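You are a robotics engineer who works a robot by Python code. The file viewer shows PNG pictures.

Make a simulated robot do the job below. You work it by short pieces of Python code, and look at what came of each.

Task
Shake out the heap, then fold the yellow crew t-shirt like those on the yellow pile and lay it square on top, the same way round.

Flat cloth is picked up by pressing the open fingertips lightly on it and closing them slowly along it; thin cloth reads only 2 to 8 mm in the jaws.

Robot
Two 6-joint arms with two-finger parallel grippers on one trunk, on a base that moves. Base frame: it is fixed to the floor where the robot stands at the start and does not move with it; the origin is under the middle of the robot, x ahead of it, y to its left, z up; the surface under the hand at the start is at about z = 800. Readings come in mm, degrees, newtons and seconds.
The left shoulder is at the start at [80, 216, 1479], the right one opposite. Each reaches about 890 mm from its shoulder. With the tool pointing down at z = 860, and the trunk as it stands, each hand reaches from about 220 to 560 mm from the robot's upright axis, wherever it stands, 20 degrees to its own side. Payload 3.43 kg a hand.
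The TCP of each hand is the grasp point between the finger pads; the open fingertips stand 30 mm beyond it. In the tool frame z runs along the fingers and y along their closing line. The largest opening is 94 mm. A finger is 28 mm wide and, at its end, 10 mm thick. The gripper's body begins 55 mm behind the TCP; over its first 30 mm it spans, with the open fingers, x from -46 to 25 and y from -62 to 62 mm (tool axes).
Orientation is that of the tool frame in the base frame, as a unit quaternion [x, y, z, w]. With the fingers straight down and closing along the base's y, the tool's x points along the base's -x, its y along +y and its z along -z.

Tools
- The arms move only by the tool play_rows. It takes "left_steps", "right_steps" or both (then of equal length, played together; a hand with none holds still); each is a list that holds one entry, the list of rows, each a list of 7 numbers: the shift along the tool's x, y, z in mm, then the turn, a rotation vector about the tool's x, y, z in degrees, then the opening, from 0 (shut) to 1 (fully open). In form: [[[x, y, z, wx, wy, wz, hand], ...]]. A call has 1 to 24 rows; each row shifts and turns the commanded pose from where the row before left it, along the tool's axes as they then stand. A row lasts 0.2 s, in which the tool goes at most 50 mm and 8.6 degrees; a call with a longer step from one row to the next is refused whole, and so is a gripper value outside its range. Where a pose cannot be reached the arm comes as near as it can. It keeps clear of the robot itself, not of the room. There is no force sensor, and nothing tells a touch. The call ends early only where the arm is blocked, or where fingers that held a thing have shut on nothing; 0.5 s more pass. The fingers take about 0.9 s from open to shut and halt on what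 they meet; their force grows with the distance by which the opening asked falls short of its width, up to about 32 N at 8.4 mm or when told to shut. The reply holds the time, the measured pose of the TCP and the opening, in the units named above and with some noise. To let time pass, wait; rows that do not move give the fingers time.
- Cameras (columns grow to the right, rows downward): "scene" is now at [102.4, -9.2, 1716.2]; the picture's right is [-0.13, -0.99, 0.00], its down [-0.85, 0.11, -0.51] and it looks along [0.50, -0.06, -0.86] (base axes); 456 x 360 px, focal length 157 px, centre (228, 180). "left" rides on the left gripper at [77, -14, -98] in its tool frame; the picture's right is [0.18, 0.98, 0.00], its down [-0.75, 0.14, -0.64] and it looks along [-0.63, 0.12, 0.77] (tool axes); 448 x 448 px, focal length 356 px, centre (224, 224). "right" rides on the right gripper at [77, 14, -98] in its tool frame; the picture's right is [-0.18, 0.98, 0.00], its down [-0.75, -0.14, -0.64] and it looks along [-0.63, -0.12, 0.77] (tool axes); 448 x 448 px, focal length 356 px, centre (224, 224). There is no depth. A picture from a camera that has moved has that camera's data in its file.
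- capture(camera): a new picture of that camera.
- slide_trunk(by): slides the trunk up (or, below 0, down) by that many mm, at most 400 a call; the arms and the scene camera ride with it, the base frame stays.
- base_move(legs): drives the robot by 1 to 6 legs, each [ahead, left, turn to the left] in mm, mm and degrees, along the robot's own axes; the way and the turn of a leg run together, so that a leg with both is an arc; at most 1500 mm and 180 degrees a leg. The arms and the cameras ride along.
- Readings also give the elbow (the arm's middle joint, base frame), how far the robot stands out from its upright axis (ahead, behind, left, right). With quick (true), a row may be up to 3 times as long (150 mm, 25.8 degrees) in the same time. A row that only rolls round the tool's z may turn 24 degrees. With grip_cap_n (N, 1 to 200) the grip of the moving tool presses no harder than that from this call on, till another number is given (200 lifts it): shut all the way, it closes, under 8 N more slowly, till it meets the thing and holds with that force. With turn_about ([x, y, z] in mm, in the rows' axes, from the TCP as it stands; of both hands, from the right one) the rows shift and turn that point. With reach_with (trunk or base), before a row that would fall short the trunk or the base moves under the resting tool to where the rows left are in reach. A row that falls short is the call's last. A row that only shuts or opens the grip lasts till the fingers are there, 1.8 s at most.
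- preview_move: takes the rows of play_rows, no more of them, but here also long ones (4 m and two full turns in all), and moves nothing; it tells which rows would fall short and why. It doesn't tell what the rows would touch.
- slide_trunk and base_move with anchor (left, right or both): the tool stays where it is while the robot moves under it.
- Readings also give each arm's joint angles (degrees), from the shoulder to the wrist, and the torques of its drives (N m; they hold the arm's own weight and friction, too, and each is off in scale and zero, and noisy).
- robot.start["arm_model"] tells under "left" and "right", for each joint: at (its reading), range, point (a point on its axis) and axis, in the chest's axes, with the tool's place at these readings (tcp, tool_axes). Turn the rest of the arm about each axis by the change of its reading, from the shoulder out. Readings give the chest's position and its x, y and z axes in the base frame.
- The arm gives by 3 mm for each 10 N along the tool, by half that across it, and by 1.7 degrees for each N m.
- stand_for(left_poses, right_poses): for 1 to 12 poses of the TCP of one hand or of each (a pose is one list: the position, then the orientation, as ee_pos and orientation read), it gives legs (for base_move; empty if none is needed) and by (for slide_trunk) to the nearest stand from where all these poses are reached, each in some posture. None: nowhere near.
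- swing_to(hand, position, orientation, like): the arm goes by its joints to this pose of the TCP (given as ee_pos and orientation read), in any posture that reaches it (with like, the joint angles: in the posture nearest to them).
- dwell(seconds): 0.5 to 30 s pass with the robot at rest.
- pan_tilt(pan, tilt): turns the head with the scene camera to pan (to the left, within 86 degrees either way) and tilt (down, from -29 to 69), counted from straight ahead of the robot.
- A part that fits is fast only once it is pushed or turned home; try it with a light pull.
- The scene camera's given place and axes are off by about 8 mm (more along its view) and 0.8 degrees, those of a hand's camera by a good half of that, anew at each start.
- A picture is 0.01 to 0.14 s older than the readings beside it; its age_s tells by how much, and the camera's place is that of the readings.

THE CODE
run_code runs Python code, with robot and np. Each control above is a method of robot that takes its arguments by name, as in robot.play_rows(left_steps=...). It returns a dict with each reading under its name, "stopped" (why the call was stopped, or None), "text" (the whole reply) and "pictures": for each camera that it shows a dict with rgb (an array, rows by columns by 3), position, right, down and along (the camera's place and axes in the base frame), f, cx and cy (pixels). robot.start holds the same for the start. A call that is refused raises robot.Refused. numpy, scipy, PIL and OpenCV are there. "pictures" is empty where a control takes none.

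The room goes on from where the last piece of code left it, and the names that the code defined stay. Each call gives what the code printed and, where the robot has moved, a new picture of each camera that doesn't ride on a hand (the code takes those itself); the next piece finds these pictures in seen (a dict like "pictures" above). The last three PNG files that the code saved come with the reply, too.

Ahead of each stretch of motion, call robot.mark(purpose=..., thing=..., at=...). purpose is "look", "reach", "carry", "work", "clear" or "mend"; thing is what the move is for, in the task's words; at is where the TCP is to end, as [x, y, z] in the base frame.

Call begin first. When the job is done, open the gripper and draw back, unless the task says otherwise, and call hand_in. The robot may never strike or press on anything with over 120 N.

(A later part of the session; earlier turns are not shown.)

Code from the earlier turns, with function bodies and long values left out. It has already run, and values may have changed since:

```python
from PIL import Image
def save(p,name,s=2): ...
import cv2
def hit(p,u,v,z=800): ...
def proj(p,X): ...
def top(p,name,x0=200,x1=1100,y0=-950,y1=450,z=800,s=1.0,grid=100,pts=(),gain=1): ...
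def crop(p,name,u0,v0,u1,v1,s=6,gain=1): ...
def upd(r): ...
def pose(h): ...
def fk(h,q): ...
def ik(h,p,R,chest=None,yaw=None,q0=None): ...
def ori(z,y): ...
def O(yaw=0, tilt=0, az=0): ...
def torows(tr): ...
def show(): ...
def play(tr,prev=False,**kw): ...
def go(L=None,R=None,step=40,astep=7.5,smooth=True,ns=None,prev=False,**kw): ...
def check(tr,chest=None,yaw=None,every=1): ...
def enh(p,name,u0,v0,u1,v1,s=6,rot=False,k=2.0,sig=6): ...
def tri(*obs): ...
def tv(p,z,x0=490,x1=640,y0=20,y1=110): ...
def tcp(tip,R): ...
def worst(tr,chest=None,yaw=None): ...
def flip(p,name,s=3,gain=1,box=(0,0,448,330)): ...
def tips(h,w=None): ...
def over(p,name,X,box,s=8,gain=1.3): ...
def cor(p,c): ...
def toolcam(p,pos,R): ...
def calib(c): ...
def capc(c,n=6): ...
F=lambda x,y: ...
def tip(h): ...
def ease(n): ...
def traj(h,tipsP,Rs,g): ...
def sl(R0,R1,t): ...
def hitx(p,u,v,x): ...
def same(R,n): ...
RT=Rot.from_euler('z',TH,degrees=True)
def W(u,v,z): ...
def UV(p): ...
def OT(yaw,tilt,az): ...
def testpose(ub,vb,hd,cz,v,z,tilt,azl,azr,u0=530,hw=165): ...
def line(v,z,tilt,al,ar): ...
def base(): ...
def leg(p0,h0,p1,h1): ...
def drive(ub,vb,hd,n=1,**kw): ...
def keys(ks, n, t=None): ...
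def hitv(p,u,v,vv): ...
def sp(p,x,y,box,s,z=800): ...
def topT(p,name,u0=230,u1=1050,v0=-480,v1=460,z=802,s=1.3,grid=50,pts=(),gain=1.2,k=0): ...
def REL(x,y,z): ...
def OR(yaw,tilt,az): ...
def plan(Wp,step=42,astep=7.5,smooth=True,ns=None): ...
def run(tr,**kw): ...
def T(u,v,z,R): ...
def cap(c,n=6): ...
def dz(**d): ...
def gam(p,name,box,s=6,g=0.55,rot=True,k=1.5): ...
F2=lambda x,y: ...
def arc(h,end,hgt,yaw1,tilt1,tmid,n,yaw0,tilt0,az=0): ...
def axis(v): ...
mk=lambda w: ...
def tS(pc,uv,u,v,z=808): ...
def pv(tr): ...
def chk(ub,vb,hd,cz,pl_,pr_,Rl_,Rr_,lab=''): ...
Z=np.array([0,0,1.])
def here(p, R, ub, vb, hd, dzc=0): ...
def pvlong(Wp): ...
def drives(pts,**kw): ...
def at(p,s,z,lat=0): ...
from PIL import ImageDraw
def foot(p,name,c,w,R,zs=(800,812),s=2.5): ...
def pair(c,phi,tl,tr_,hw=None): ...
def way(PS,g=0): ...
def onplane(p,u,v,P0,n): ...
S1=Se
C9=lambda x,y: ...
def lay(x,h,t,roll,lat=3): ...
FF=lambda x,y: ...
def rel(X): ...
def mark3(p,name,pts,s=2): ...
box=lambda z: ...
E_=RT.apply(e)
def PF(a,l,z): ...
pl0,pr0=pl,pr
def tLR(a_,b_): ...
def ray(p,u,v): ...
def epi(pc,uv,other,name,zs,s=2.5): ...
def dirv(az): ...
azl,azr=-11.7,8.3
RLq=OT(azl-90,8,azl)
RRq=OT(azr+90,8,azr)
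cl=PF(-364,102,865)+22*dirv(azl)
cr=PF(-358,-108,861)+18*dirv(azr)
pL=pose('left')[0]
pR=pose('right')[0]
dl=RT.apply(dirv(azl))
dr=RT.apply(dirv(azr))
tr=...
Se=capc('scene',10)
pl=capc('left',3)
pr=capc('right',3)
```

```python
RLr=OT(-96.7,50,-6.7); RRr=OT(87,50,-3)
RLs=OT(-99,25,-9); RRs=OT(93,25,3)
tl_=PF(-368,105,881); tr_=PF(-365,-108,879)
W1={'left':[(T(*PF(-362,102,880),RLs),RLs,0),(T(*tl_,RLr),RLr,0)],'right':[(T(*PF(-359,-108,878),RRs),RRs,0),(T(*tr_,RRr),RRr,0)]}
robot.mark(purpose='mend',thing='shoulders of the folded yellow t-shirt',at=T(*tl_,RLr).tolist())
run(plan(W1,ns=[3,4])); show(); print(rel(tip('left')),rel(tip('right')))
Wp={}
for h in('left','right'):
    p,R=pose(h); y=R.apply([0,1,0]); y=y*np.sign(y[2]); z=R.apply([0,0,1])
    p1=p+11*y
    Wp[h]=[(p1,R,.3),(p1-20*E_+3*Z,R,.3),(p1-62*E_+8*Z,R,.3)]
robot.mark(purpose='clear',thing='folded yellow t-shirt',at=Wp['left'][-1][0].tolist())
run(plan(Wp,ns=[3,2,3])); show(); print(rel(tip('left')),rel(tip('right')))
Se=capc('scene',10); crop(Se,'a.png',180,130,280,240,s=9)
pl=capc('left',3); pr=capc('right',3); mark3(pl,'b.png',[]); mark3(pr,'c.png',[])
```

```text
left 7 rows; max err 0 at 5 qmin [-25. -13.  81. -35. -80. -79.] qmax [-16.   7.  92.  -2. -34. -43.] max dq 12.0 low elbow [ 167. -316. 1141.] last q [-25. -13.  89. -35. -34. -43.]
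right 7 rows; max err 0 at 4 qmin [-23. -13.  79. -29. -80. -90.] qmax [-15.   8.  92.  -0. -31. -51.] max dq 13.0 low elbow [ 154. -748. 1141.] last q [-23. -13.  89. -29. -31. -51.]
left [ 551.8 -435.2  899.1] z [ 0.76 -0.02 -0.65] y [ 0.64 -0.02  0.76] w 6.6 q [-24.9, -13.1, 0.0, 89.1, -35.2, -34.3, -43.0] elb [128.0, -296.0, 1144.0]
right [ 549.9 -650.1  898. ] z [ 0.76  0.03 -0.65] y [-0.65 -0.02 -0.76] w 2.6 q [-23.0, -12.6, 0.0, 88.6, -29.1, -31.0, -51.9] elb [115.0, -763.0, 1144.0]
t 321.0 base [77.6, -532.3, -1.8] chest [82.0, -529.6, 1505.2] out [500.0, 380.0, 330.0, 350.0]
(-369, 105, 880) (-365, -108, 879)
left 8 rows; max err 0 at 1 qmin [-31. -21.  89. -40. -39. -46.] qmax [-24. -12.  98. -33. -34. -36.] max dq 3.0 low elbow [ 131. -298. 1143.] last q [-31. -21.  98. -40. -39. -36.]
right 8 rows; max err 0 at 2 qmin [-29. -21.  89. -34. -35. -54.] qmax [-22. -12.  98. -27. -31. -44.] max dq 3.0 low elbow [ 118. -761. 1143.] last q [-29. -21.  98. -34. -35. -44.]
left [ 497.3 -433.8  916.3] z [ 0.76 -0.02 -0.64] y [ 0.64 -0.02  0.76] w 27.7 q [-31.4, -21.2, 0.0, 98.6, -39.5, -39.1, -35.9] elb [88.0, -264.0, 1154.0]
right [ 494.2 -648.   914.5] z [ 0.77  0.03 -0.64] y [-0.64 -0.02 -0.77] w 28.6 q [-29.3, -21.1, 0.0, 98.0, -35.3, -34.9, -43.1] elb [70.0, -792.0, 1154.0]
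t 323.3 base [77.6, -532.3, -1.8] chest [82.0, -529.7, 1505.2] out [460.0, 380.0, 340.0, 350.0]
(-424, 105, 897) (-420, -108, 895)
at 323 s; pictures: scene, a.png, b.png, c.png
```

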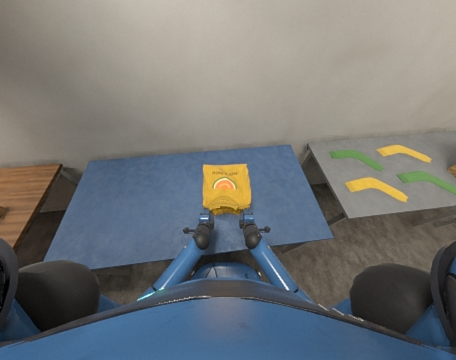

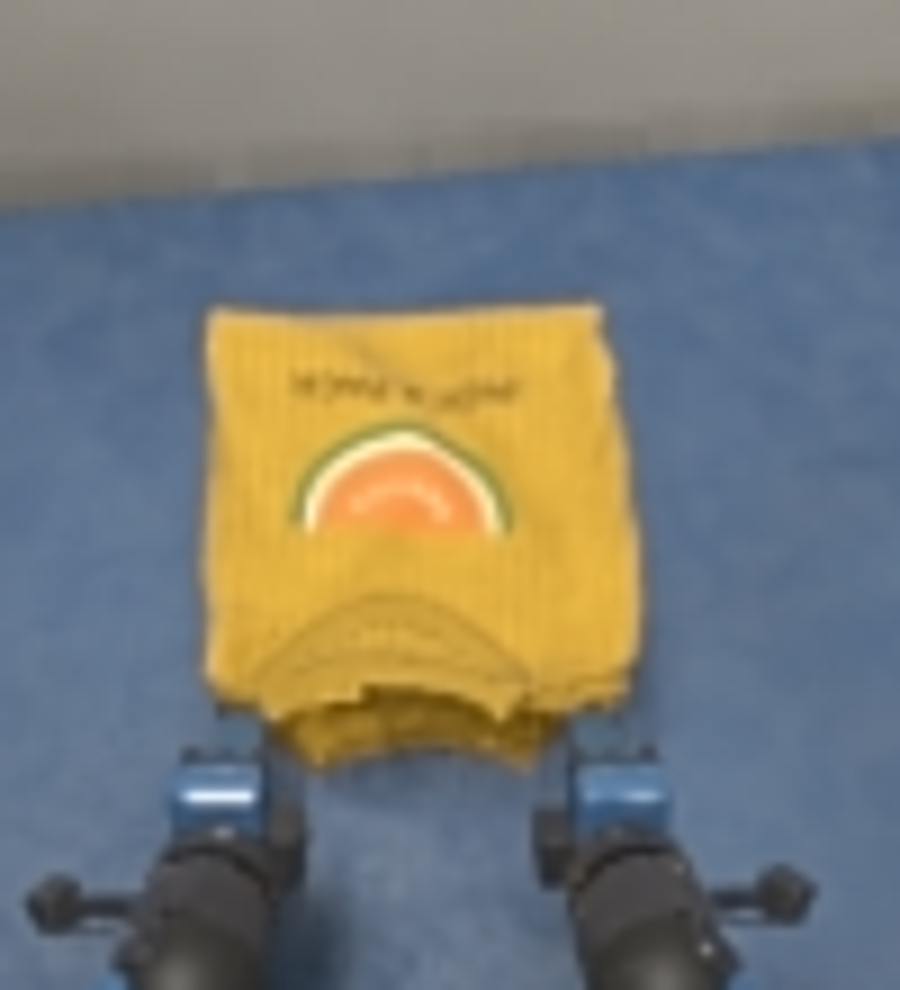

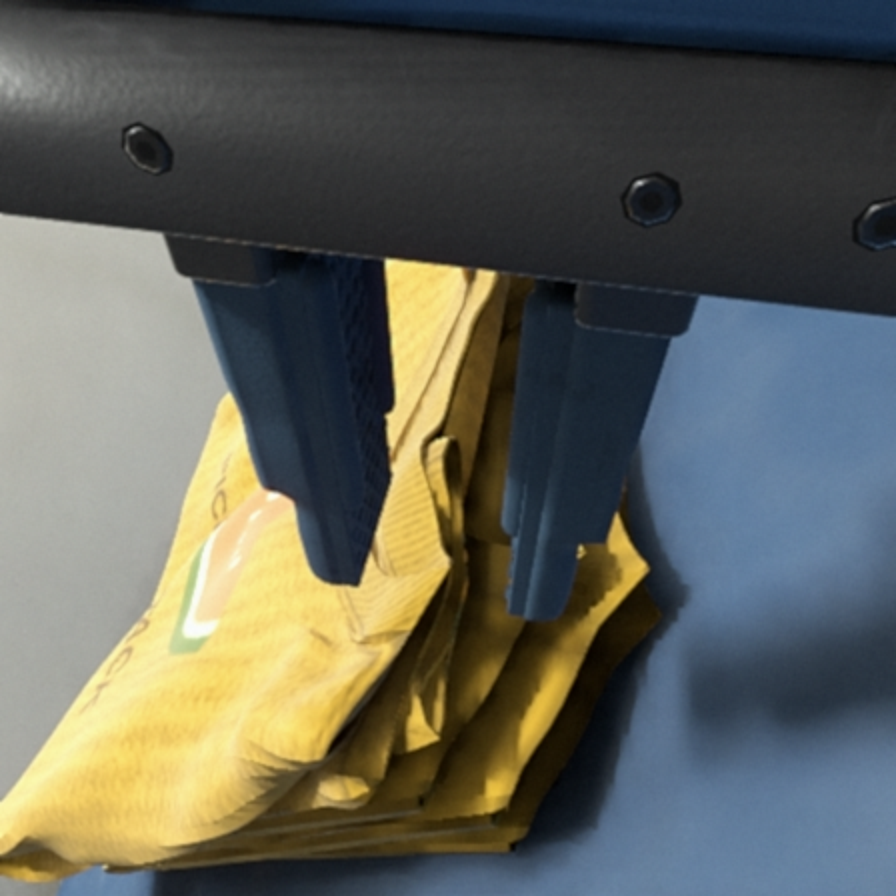

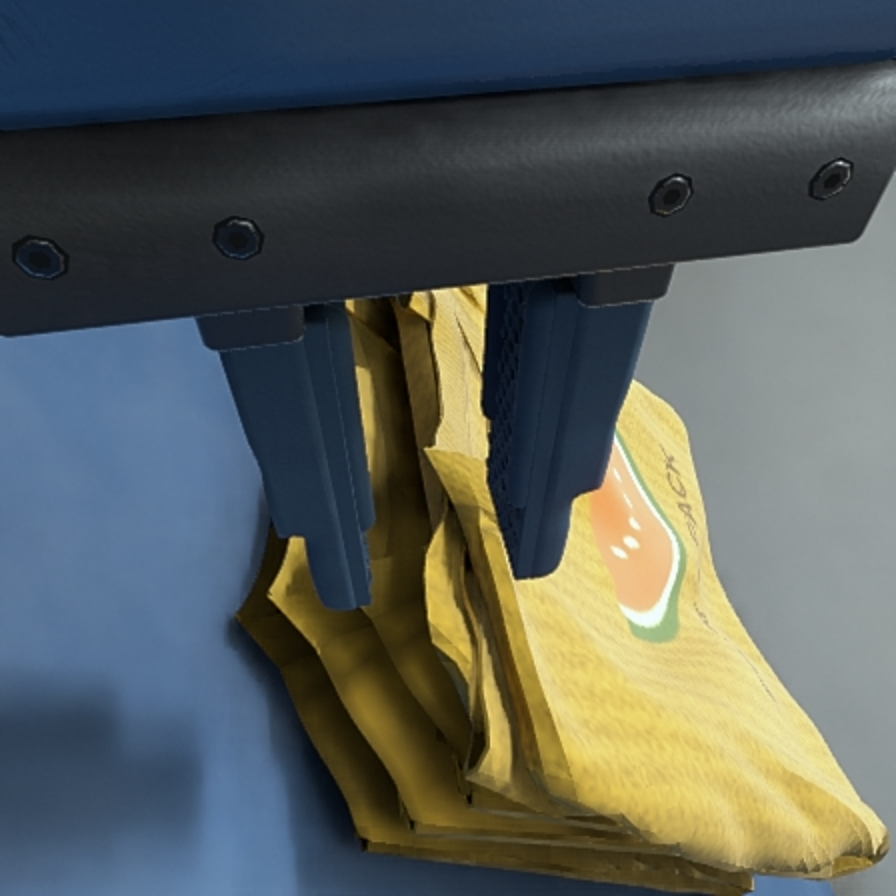

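```python
C13=lambda x,y:(180+x/9,130+y/9)
for nm,pc,a_,b_ in (('tip L',pl,(450,562),(270,720)),('tip R',pr,(424,448),(505,722)),('rind R',pr,(650,640),(512,532)),('rind L',pl,(172,652),(293,525)),('cornerR',pr,(885,845),(602,304)),('cornerL',pl,(-5,835),(209,309)),('shL',pl,(320,765),(210,680)),('shR',pr,(545,790),(635,668)),('hemR',pr,(467,778),(628,697))):
    X,err=tri((pc,*FF(*a_)),(Se,*C13(*b_))); print(nm,rel(X),np.round(err[0],1))
for nm,pc,xy,z in (('top corner L',pl,(430,790),842),('top corner R',pr,(458,790),842),('bottom corner L',pl,(517,850),801),('bottom corner R',pr,(361,851),801),('bot far R',pr,(750,893),801),('bot tip L',pl,(660,618),814),('bot tip R',pr,(237,617),814),('mid tip L',pl,(648,571),828),('mid tip R',pr,(269,595),828),('mid sh L',pl,(545,735),828),('mid sh R',pr,(345,700),828),('bot sh L',pl,(590,715),814),('bot sh R',pr,(315,740),814)):
    print(nm,rel(hit(pc,*FF(*xy),z)))
topT(Se,'a.png',400,950,-850,-400,z=872,s=2)
```

```text
tip L (-400, 95, 881) 3.5
tip R (-396, -54, 879) 0.4
rind R (-251, -65, 872) 3.4
rind L (-260, 90, 894) 0.5
cornerR (-64, -133, 891) 2.1
cornerL (-74, 153, 890) 11.9
shL (-370, 138, 881) 0.3
shR (-355, -142, 870) 0.2
hemR (-370, -138, 858) 0.2
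top corner L (-361, 130, 842)
top corner R (-353, -133, 842)
bottom corner L (-354, 133, 801)
bottom corner R (-351, -138, 801)
bot far R (-25, -130, 801)
bot tip L (-415, 79, 814)
bot tip R (-411, -86, 814)
mid tip L (-422, 74, 828)
mid tip R (-411, -85, 828)
mid sh L (-388, 114, 828)
mid sh R (-382, -109, 828)
bot sh L (-391, 103, 814)
bot sh R (-381, -115, 814)
at 323 s; pictures: a.png
```

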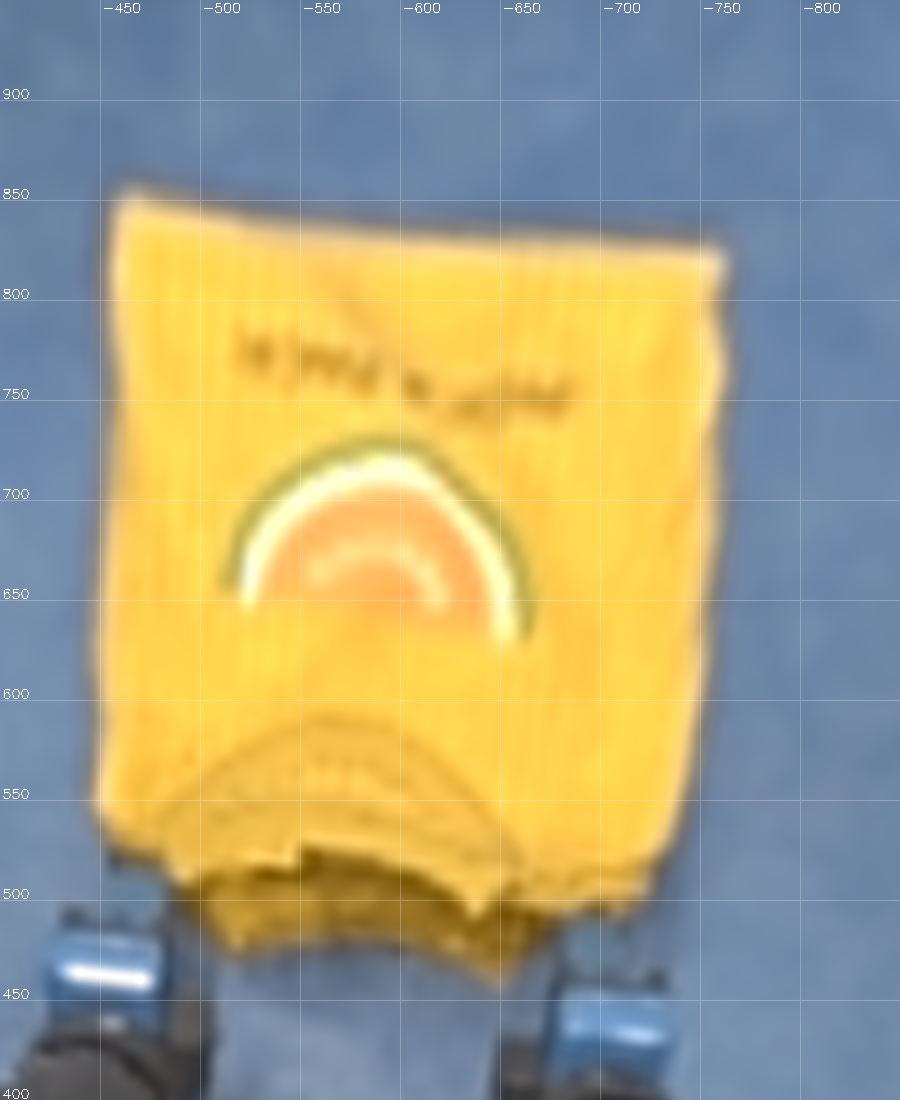

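```python
def pileoff(S):
    out=[]
    for lat in (75,-80):
        def patch(p,a0):
            A,L=np.meshgrid(np.arange(a0-30,a0+12,1.),np.arange(lat-35,lat+35,1.),indexing='ij')
            X=np.array([proj(p,W(*PF(a,l,812))) for a,l in zip(A.ravel(),L.ravel())],dtype=np.float32)
            im=cv2.remap(p['rgb'].astype(np.float32),X[:,0].reshape(A.shape),X[:,1].reshape(A.shape),cv2.INTER_LINEAR)
            y=(im[...,0]-im[...,2])/(im[...,0]+im[...,2]+1); return y
        ref=patch(S1,-370); sc=[(np.corrcoef(ref.ravel(),patch(S,-370+d).ravel())[0,1],d) for d in range(-60,16,2)]
        out.append(max(sc))
    return [(round(c,2),d) for c,d in out]
print(pileoff(Se))
RLu=OT(-96.7,42,-6.7); RRu=OT(83.3,42,-6.7)
Wp={'left':[(T(*PF(-440,108,860),RLu),RLu,.1),(T(*PF(-430,108,818),RLu),RLu,0),(T(*PF(-392,108,817),RLu),RLu,0),(T(*PF(-362,108,817),RLu),RLu,0)],
    'right':[(T(*PF(-436,-108,860),RRu),RRu,.1),(T(*PF(-426,-110,818),RRu),RRu,0),(T(*PF(-386,-110,817),RRu),RRu,0),(T(*PF(-358,-110,817),RRu),RRu,0)]}
robot.mark(purpose='mend',thing='yellow pile',at=Wp['left'][-1][0].tolist())
run(plan(Wp,ns=[3,3,4,4])); show(); print(rel(tip('left')),rel(tip('right')))
Se=capc('scene',10); crop(Se,'a.png',180,130,280,240,s=9); print(pileoff(Se))
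pl=capc('left',3); pr=capc('right',3); mark3(pl,'b.png',[]); mark3(pr,'c.png',[])
```

```text
[(np.float64(0.82), -36), (np.float64(0.9), -34)]
left 14 rows; max err 0 at 5 qmin [-31. -21.  75. -39. -41. -49.] qmax [-22.  -6.  98. -28. -32. -36.] max dq 5.0 low elbow [ 166. -316. 1141.] last q [-22.  -6.  75. -28. -32. -49.]
right 14 rows; max err 0 at 5 qmin [-31. -21.  74. -35. -42. -48.] qmax [-22.  -5.  98. -29. -32. -38.] max dq 5.0 low elbow [ 153. -748. 1141.] last q [-22.  -5.  74. -29. -32. -48.]
left [ 561.4 -432.3  838.6] z [ 0.67 -0.02 -0.75] y [ 0.74 -0.03  0.67] w 0.0 q [-21.8, -6.4, 0.0, 75.2, -28.3, -32.3, -48.9] elb [166.0, -315.0, 1141.0]
right [ 559.9 -651.4  839.1] z [ 0.66 -0.02 -0.75] y [-0.75  0.02 -0.66] w 0.0 q [-22.2, -5.3, 0.0, 74.3, -27.4, -32.5, -49.6] elb [158.0, -747.0, 1141.0]
t 326.5 base [77.6, -532.3, -1.8] chest [82.4, -529.6, 1505.2] out [510.0, 380.0, 330.0, 350.0]
(-363, 109, 816) (-358, -110, 817)
[(np.float64(0.81), 12), (np.float64(0.82), 14)]
at 327 s; pictures: scene, a.png, b.png, c.png
```

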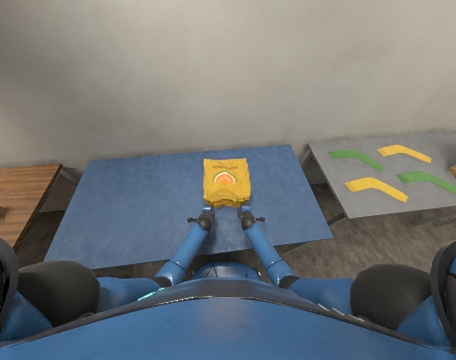

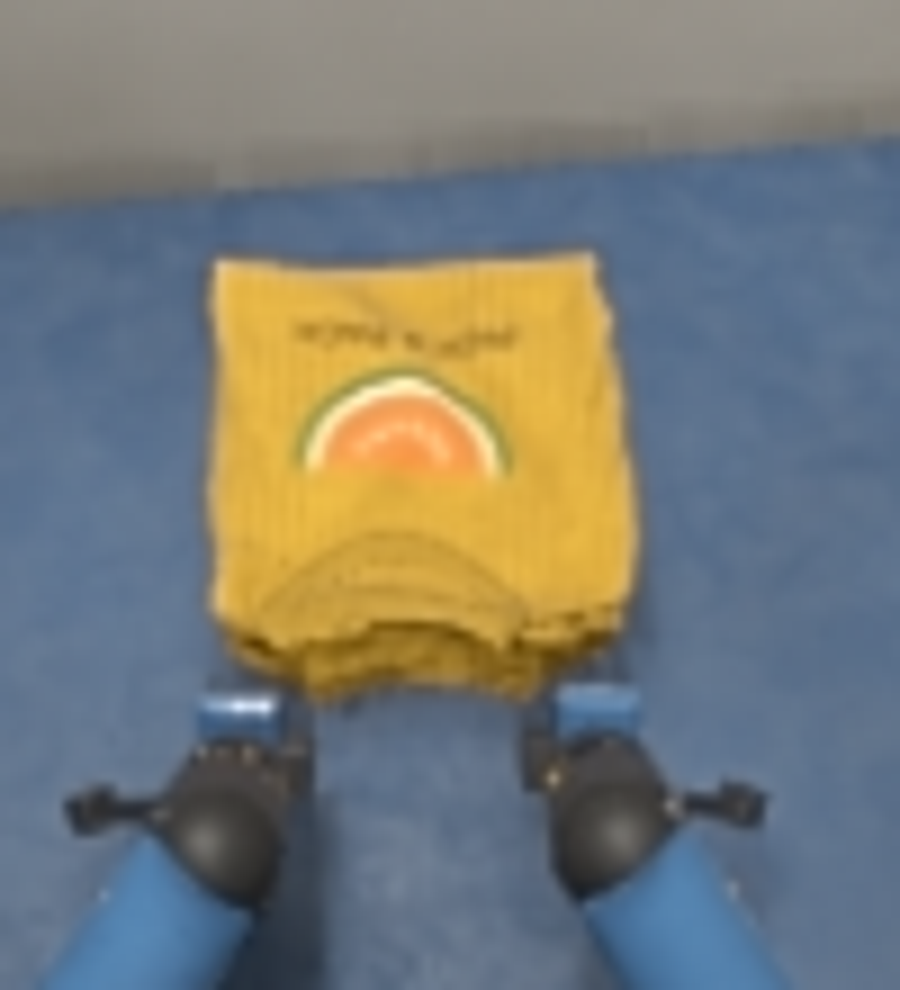

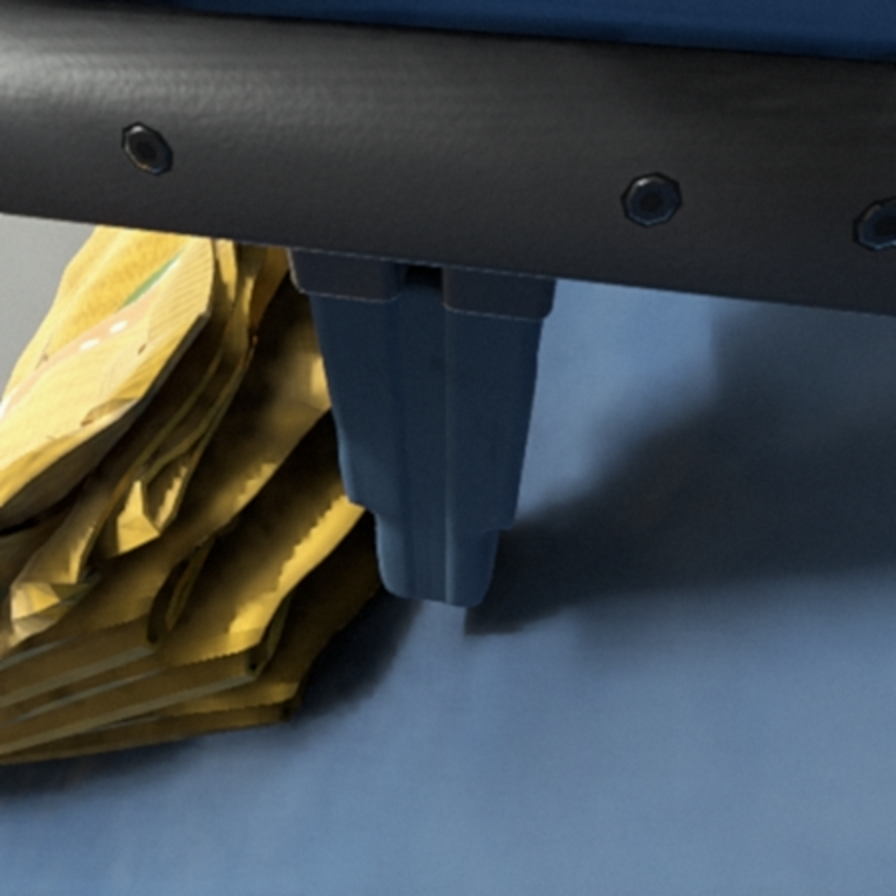

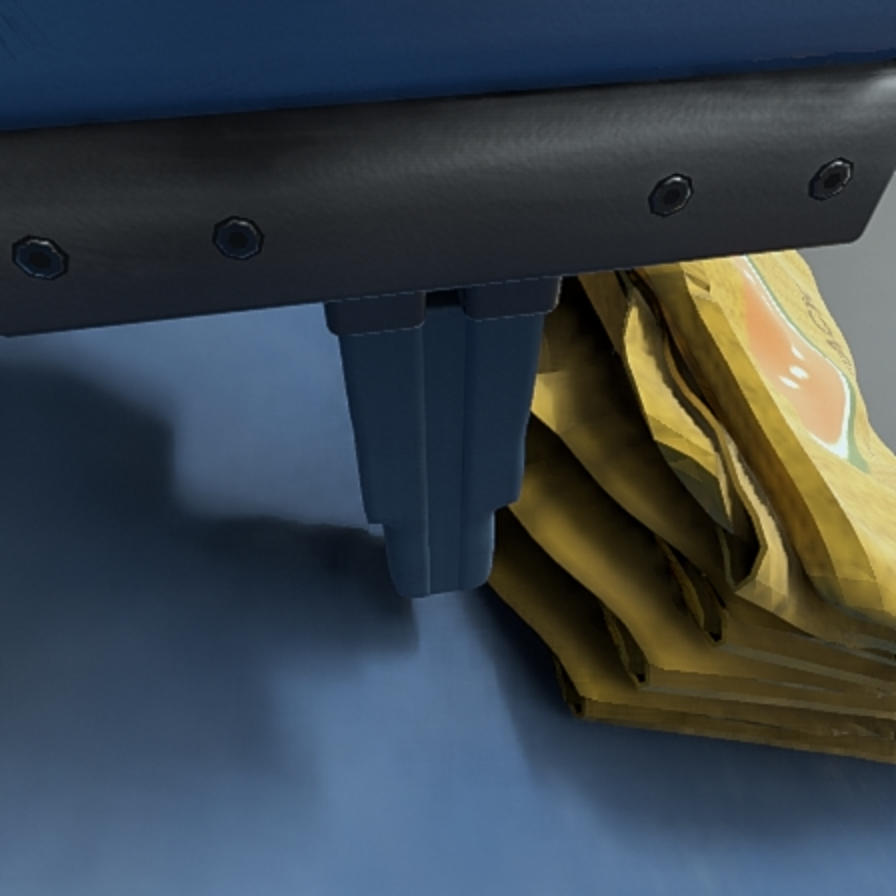

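```python
for nm,pc,xy,z in (('bottom corner L',pl,(287,720),801),('bottom corner R',pr,(580,717),801),('top corner L',pl,(165,640),842),('top corner R',pr,(700,625),842)):
    print(nm,rel(hit(pc,*FF(*xy),z)))
RLv=OT(-96.7,45,-15); RRv=OT(83.3,45,2)
Wp={'left':[(T(*PF(-395,110,826),RLu),RLu,0),(T(*PF(-430,135,880),RLu),RLu,.5),(T(*PF(-440,185,975),RLv),RLv,1)],
    'right':[(T(*PF(-390,-112,826),RRu),RRu,0),(T(*PF(-430,-135,880),RRu),RRu,.5),(T(*PF(-440,-185,975),RRv),RRv,1)]}
robot.mark(purpose='clear',thing='yellow pile',at=Wp['left'][-1][0].tolist())
run(plan(Wp,ns=[2,3,4])); show(); print(rel(tip('left')),rel(tip('right')))
Se=capc('scene',12); crop(Se,'a.png',180,130,280,240,s=9)
pl=capc('left',3); pr=capc('right',3); mark3(pl,'b.png',[]); mark3(pr,'c.png',[])
```

```text
bottom corner L (-305, 133, 801)
bottom corner R (-302, -138, 801)
top corner L (-316, 134, 842)
top corner R (-307, -134, 842)
left 9 rows; max err 0 at 6 qmin [-25. -29.  75. -29. -47. -92.] qmax [ -1.  -6. 120.   7. -32. -47.] max dq 10.0 low elbow [ 166. -315. 1141.] last q [ -1. -29. 120.   7. -47. -92.]
right 9 rows; max err 0 at 6 qmin [-25. -29.  74. -29. -47. -89.] qmax [ -3.  -5. 120.   6. -32. -46.] max dq 10.0 low elbow [ 159. -746. 1141.] last q [ -3. -29. 120.   6. -47. -89.]
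left [ 485.3 -350.6  996. ] z [ 0.7  -0.12 -0.71] y [0.72 0.03 0.7 ] w 94.0 q [-1.2, -29.2, 0.0, 120.6, 6.5, -46.8, -90.8] elb [24.0, -309.0, 1171.0]
right [ 473.3 -726.1  996.1] z [ 0.71  0.09 -0.7 ] y [-0.71  0.07 -0.7 ] w 94.0 q [-3.1, -29.2, 0.0, 120.4, 5.7, -46.3, -89.2] elb [10.0, -751.0, 1171.0]
t 329.0 base [77.6, -532.3, -1.8] chest [82.5, -529.6, 1505.2] out [460.0, 380.0, 330.0, 350.0]
(-440, 185, 975) (-441, -185, 975)
at 329 s; pictures: scene, a.png, b.png, c.png
```

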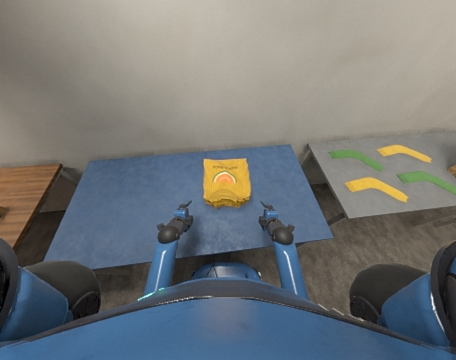

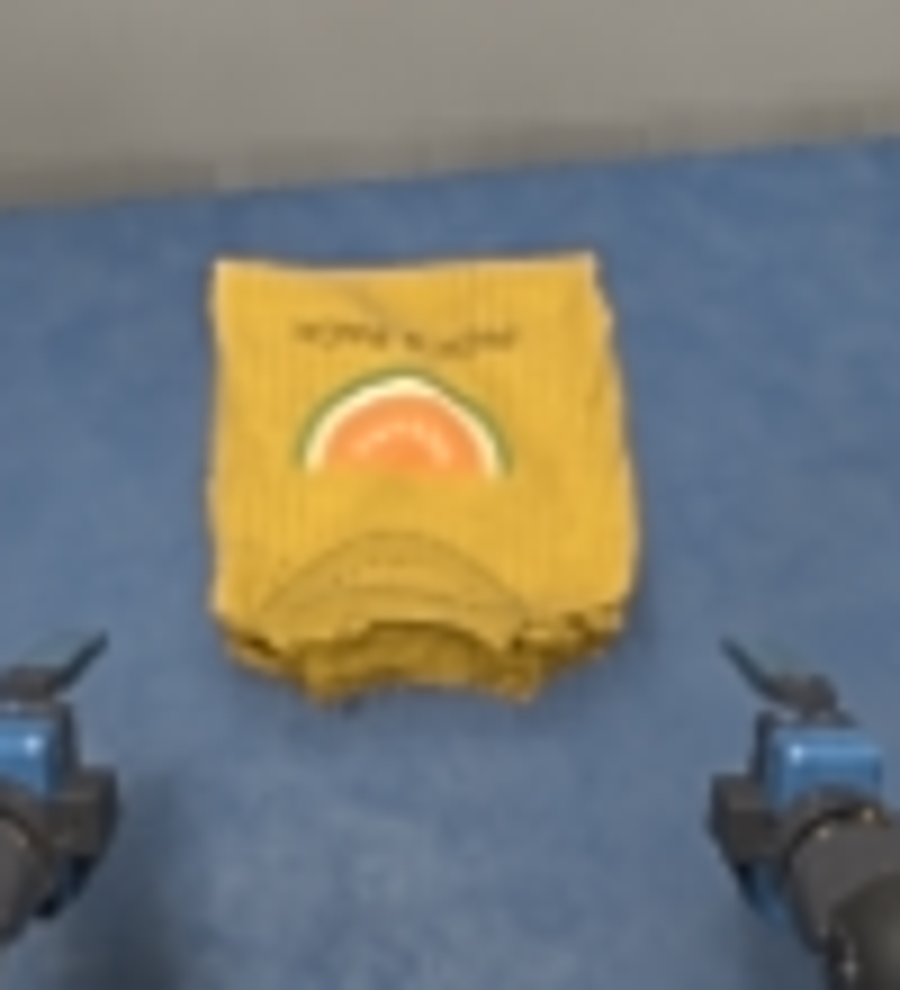

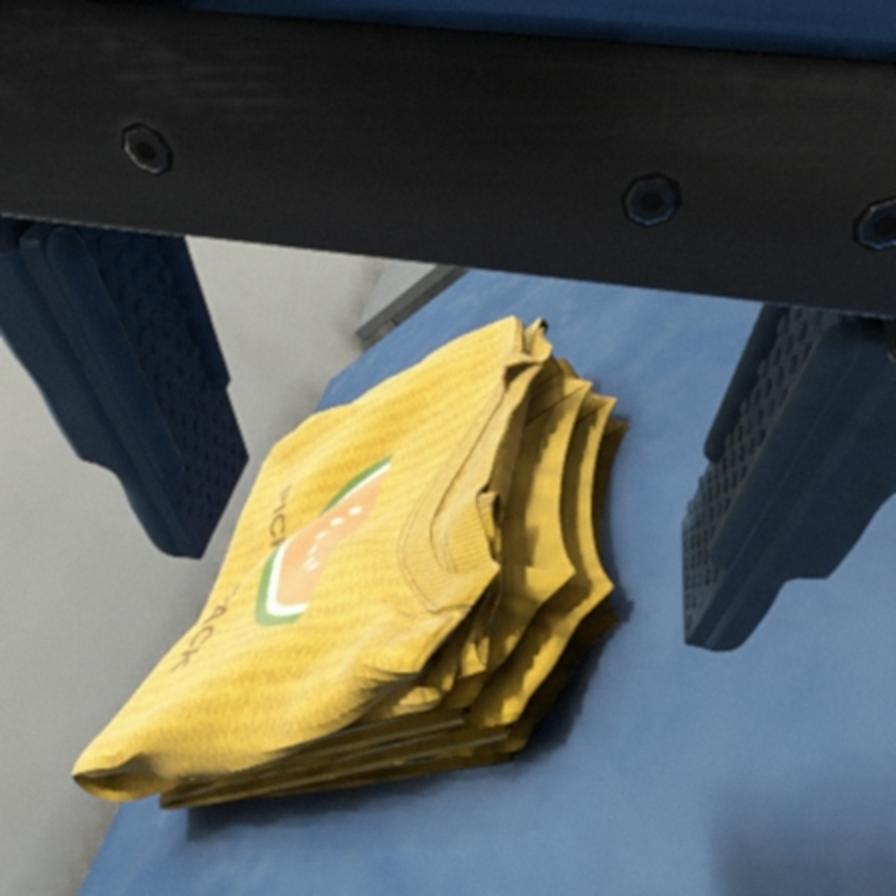

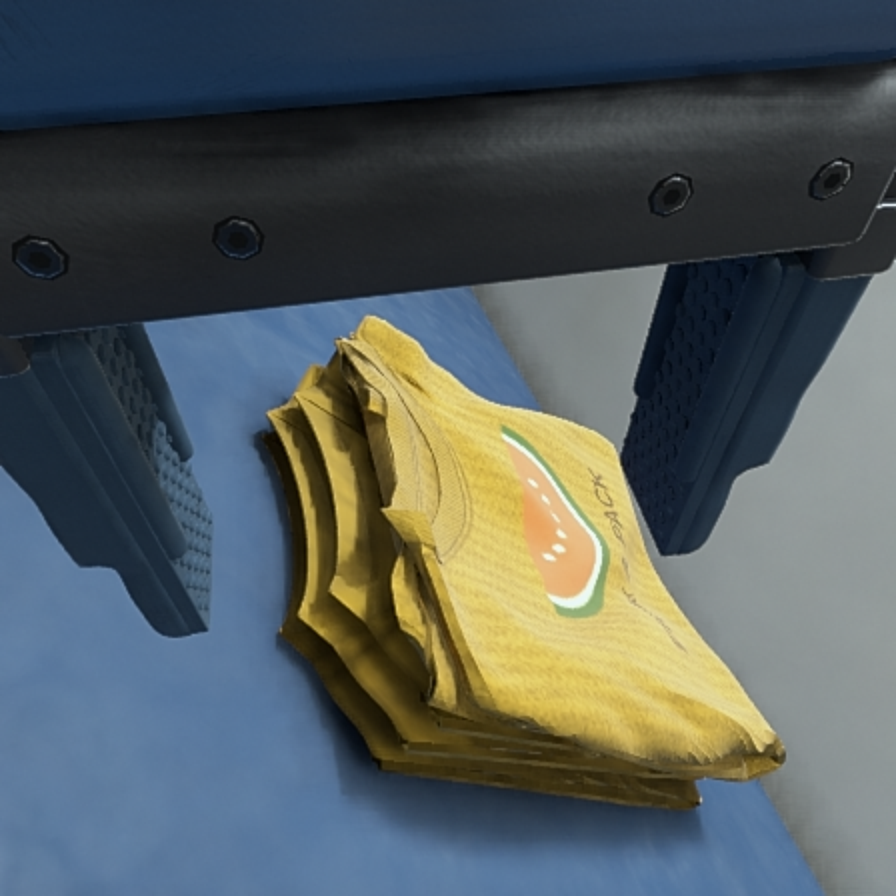

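```python
def t3(a_,b_,c_):
    ob=[]
    if a_: ob.append((pl,*FF(*a_)))
    if b_: ob.append((pr,*FF(*b_)))
    if c_: ob.append((Se,*C13(*c_)))
    X,err=tri(*ob); return rel(X),np.round(err,1)
for nm,a_,b_,c_ in (('tip L',(500,568),(336,343),None),('tip R',(506,369),(384,512),None),('pile tip L',(574,574),(296,393),None),('pile tip R',(591,381),(329,589),None),('rind L',(257,622),(501,426),None),('rind R',(390,458),(566,616),None),('far L',(73,774),None,(217,260)),('far R',None,(785,757),(595,253)),('sh L',(420,672),None,(218,612)),('sh R',None,(487,708),(630,605))):
    print(nm,t3(a_,b_,c_))
print('pile far corners',rel(hit(pl,*FF(163,809),801)),rel(hit(pr,*FF(699,807),801)))
topT(Se,'a.png',450,1000,-850,-400,z=875,s=2)
enh(pl,'b.png',120,20,430,310,s=4,rot=True,k=1.4); enh(pr,'c.png',40,20,330,310,s=4,rot=True,k=1.4)
```

```text
tip L ((-351, 86, 874), array([0.6, 0.6]))
tip R ((-340, -54, 884), array([8.2, 8.2]))
pile tip L ((-360, 67, 840), array([1.5, 1.5]))
pile tip R ((-356, -80, 843), array([1.2, 1.2]))
rind L ((-203, 88, 892), array([8.8, 8.8]))
rind R ((-204, -69, 870), array([2.8, 2.8]))
far L ((-31, 156, 896), array([6.6, 6.6]))
far R ((-8, -133, 885), array([0.3, 0.3]))
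sh L ((-323, 136, 882), array([2.1, 2.1]))
sh R ((-306, -144, 872), array([3.5, 3.5]))
pile far corners (31, 127, 801) (16, -129, 801)
at 329 s; pictures: a.png, b.png, c.png
```

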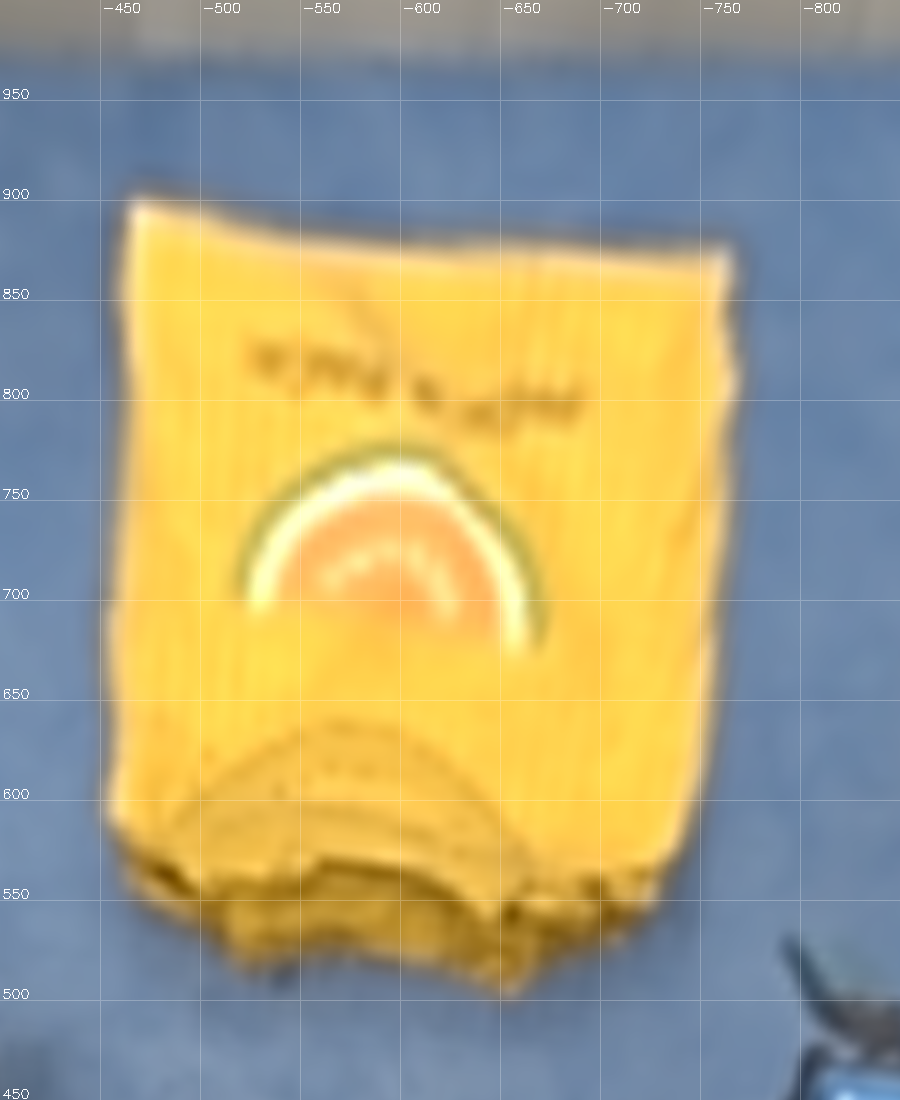

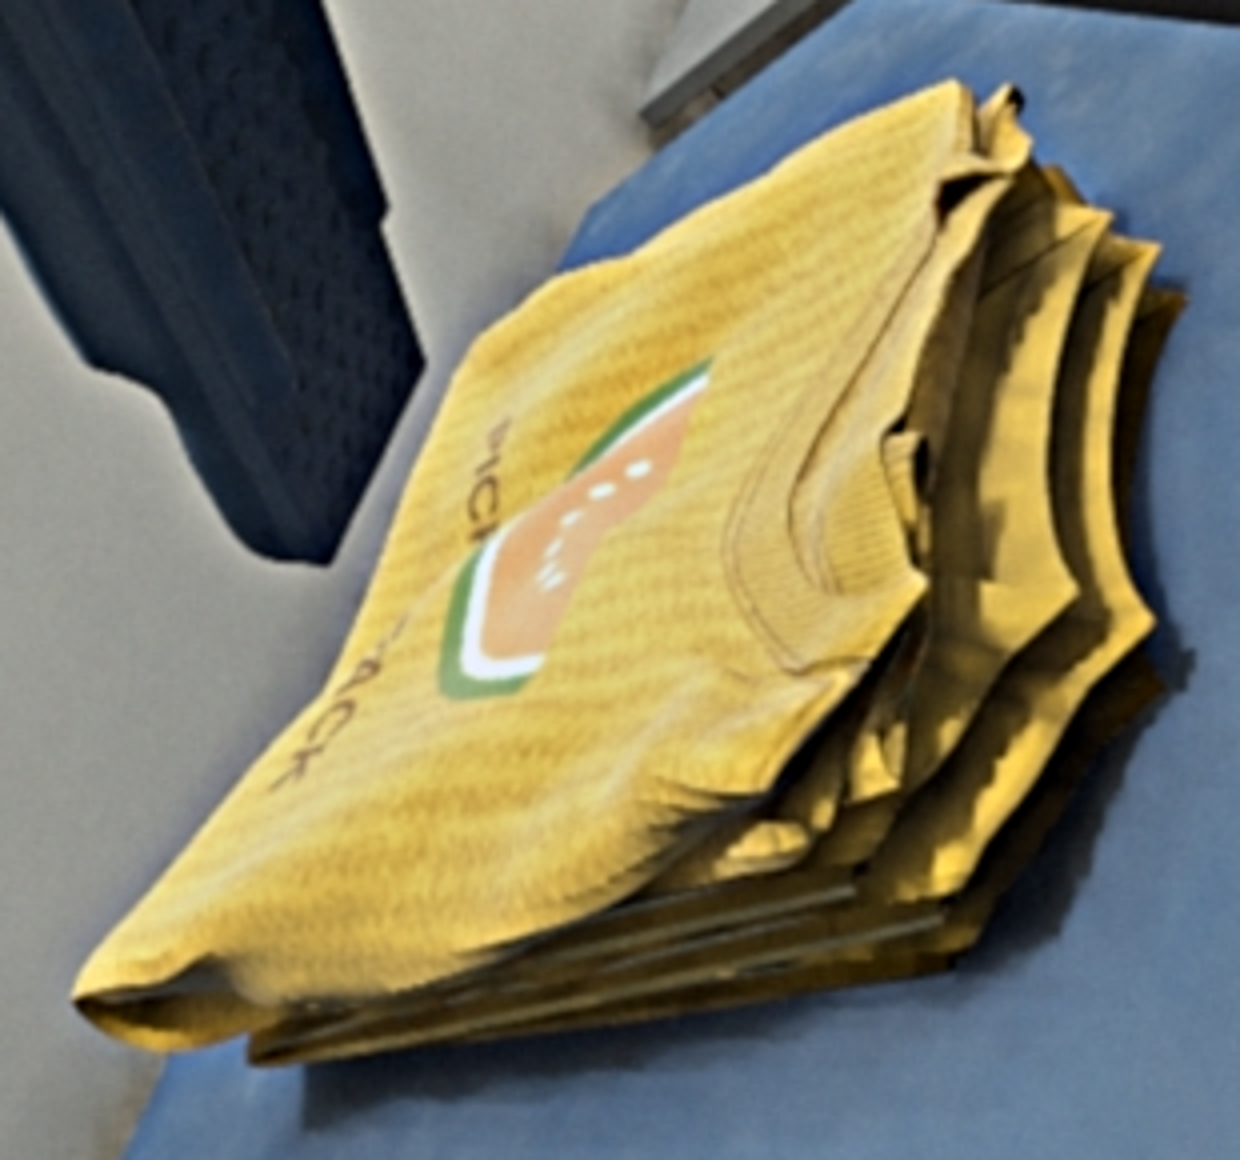

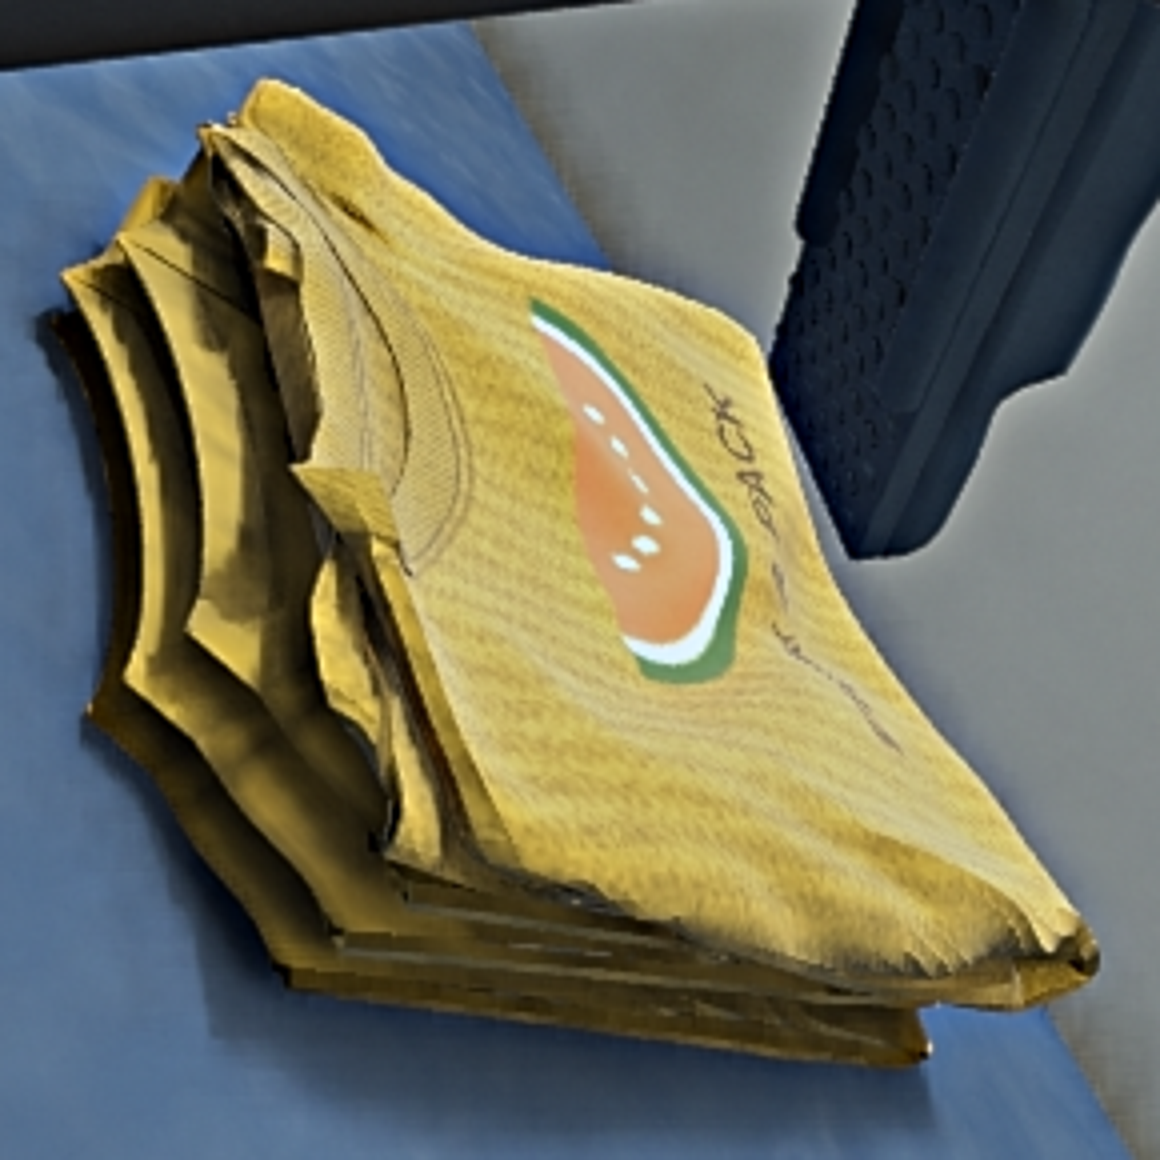

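Request:
hand_in()

```text
Handed in.
```

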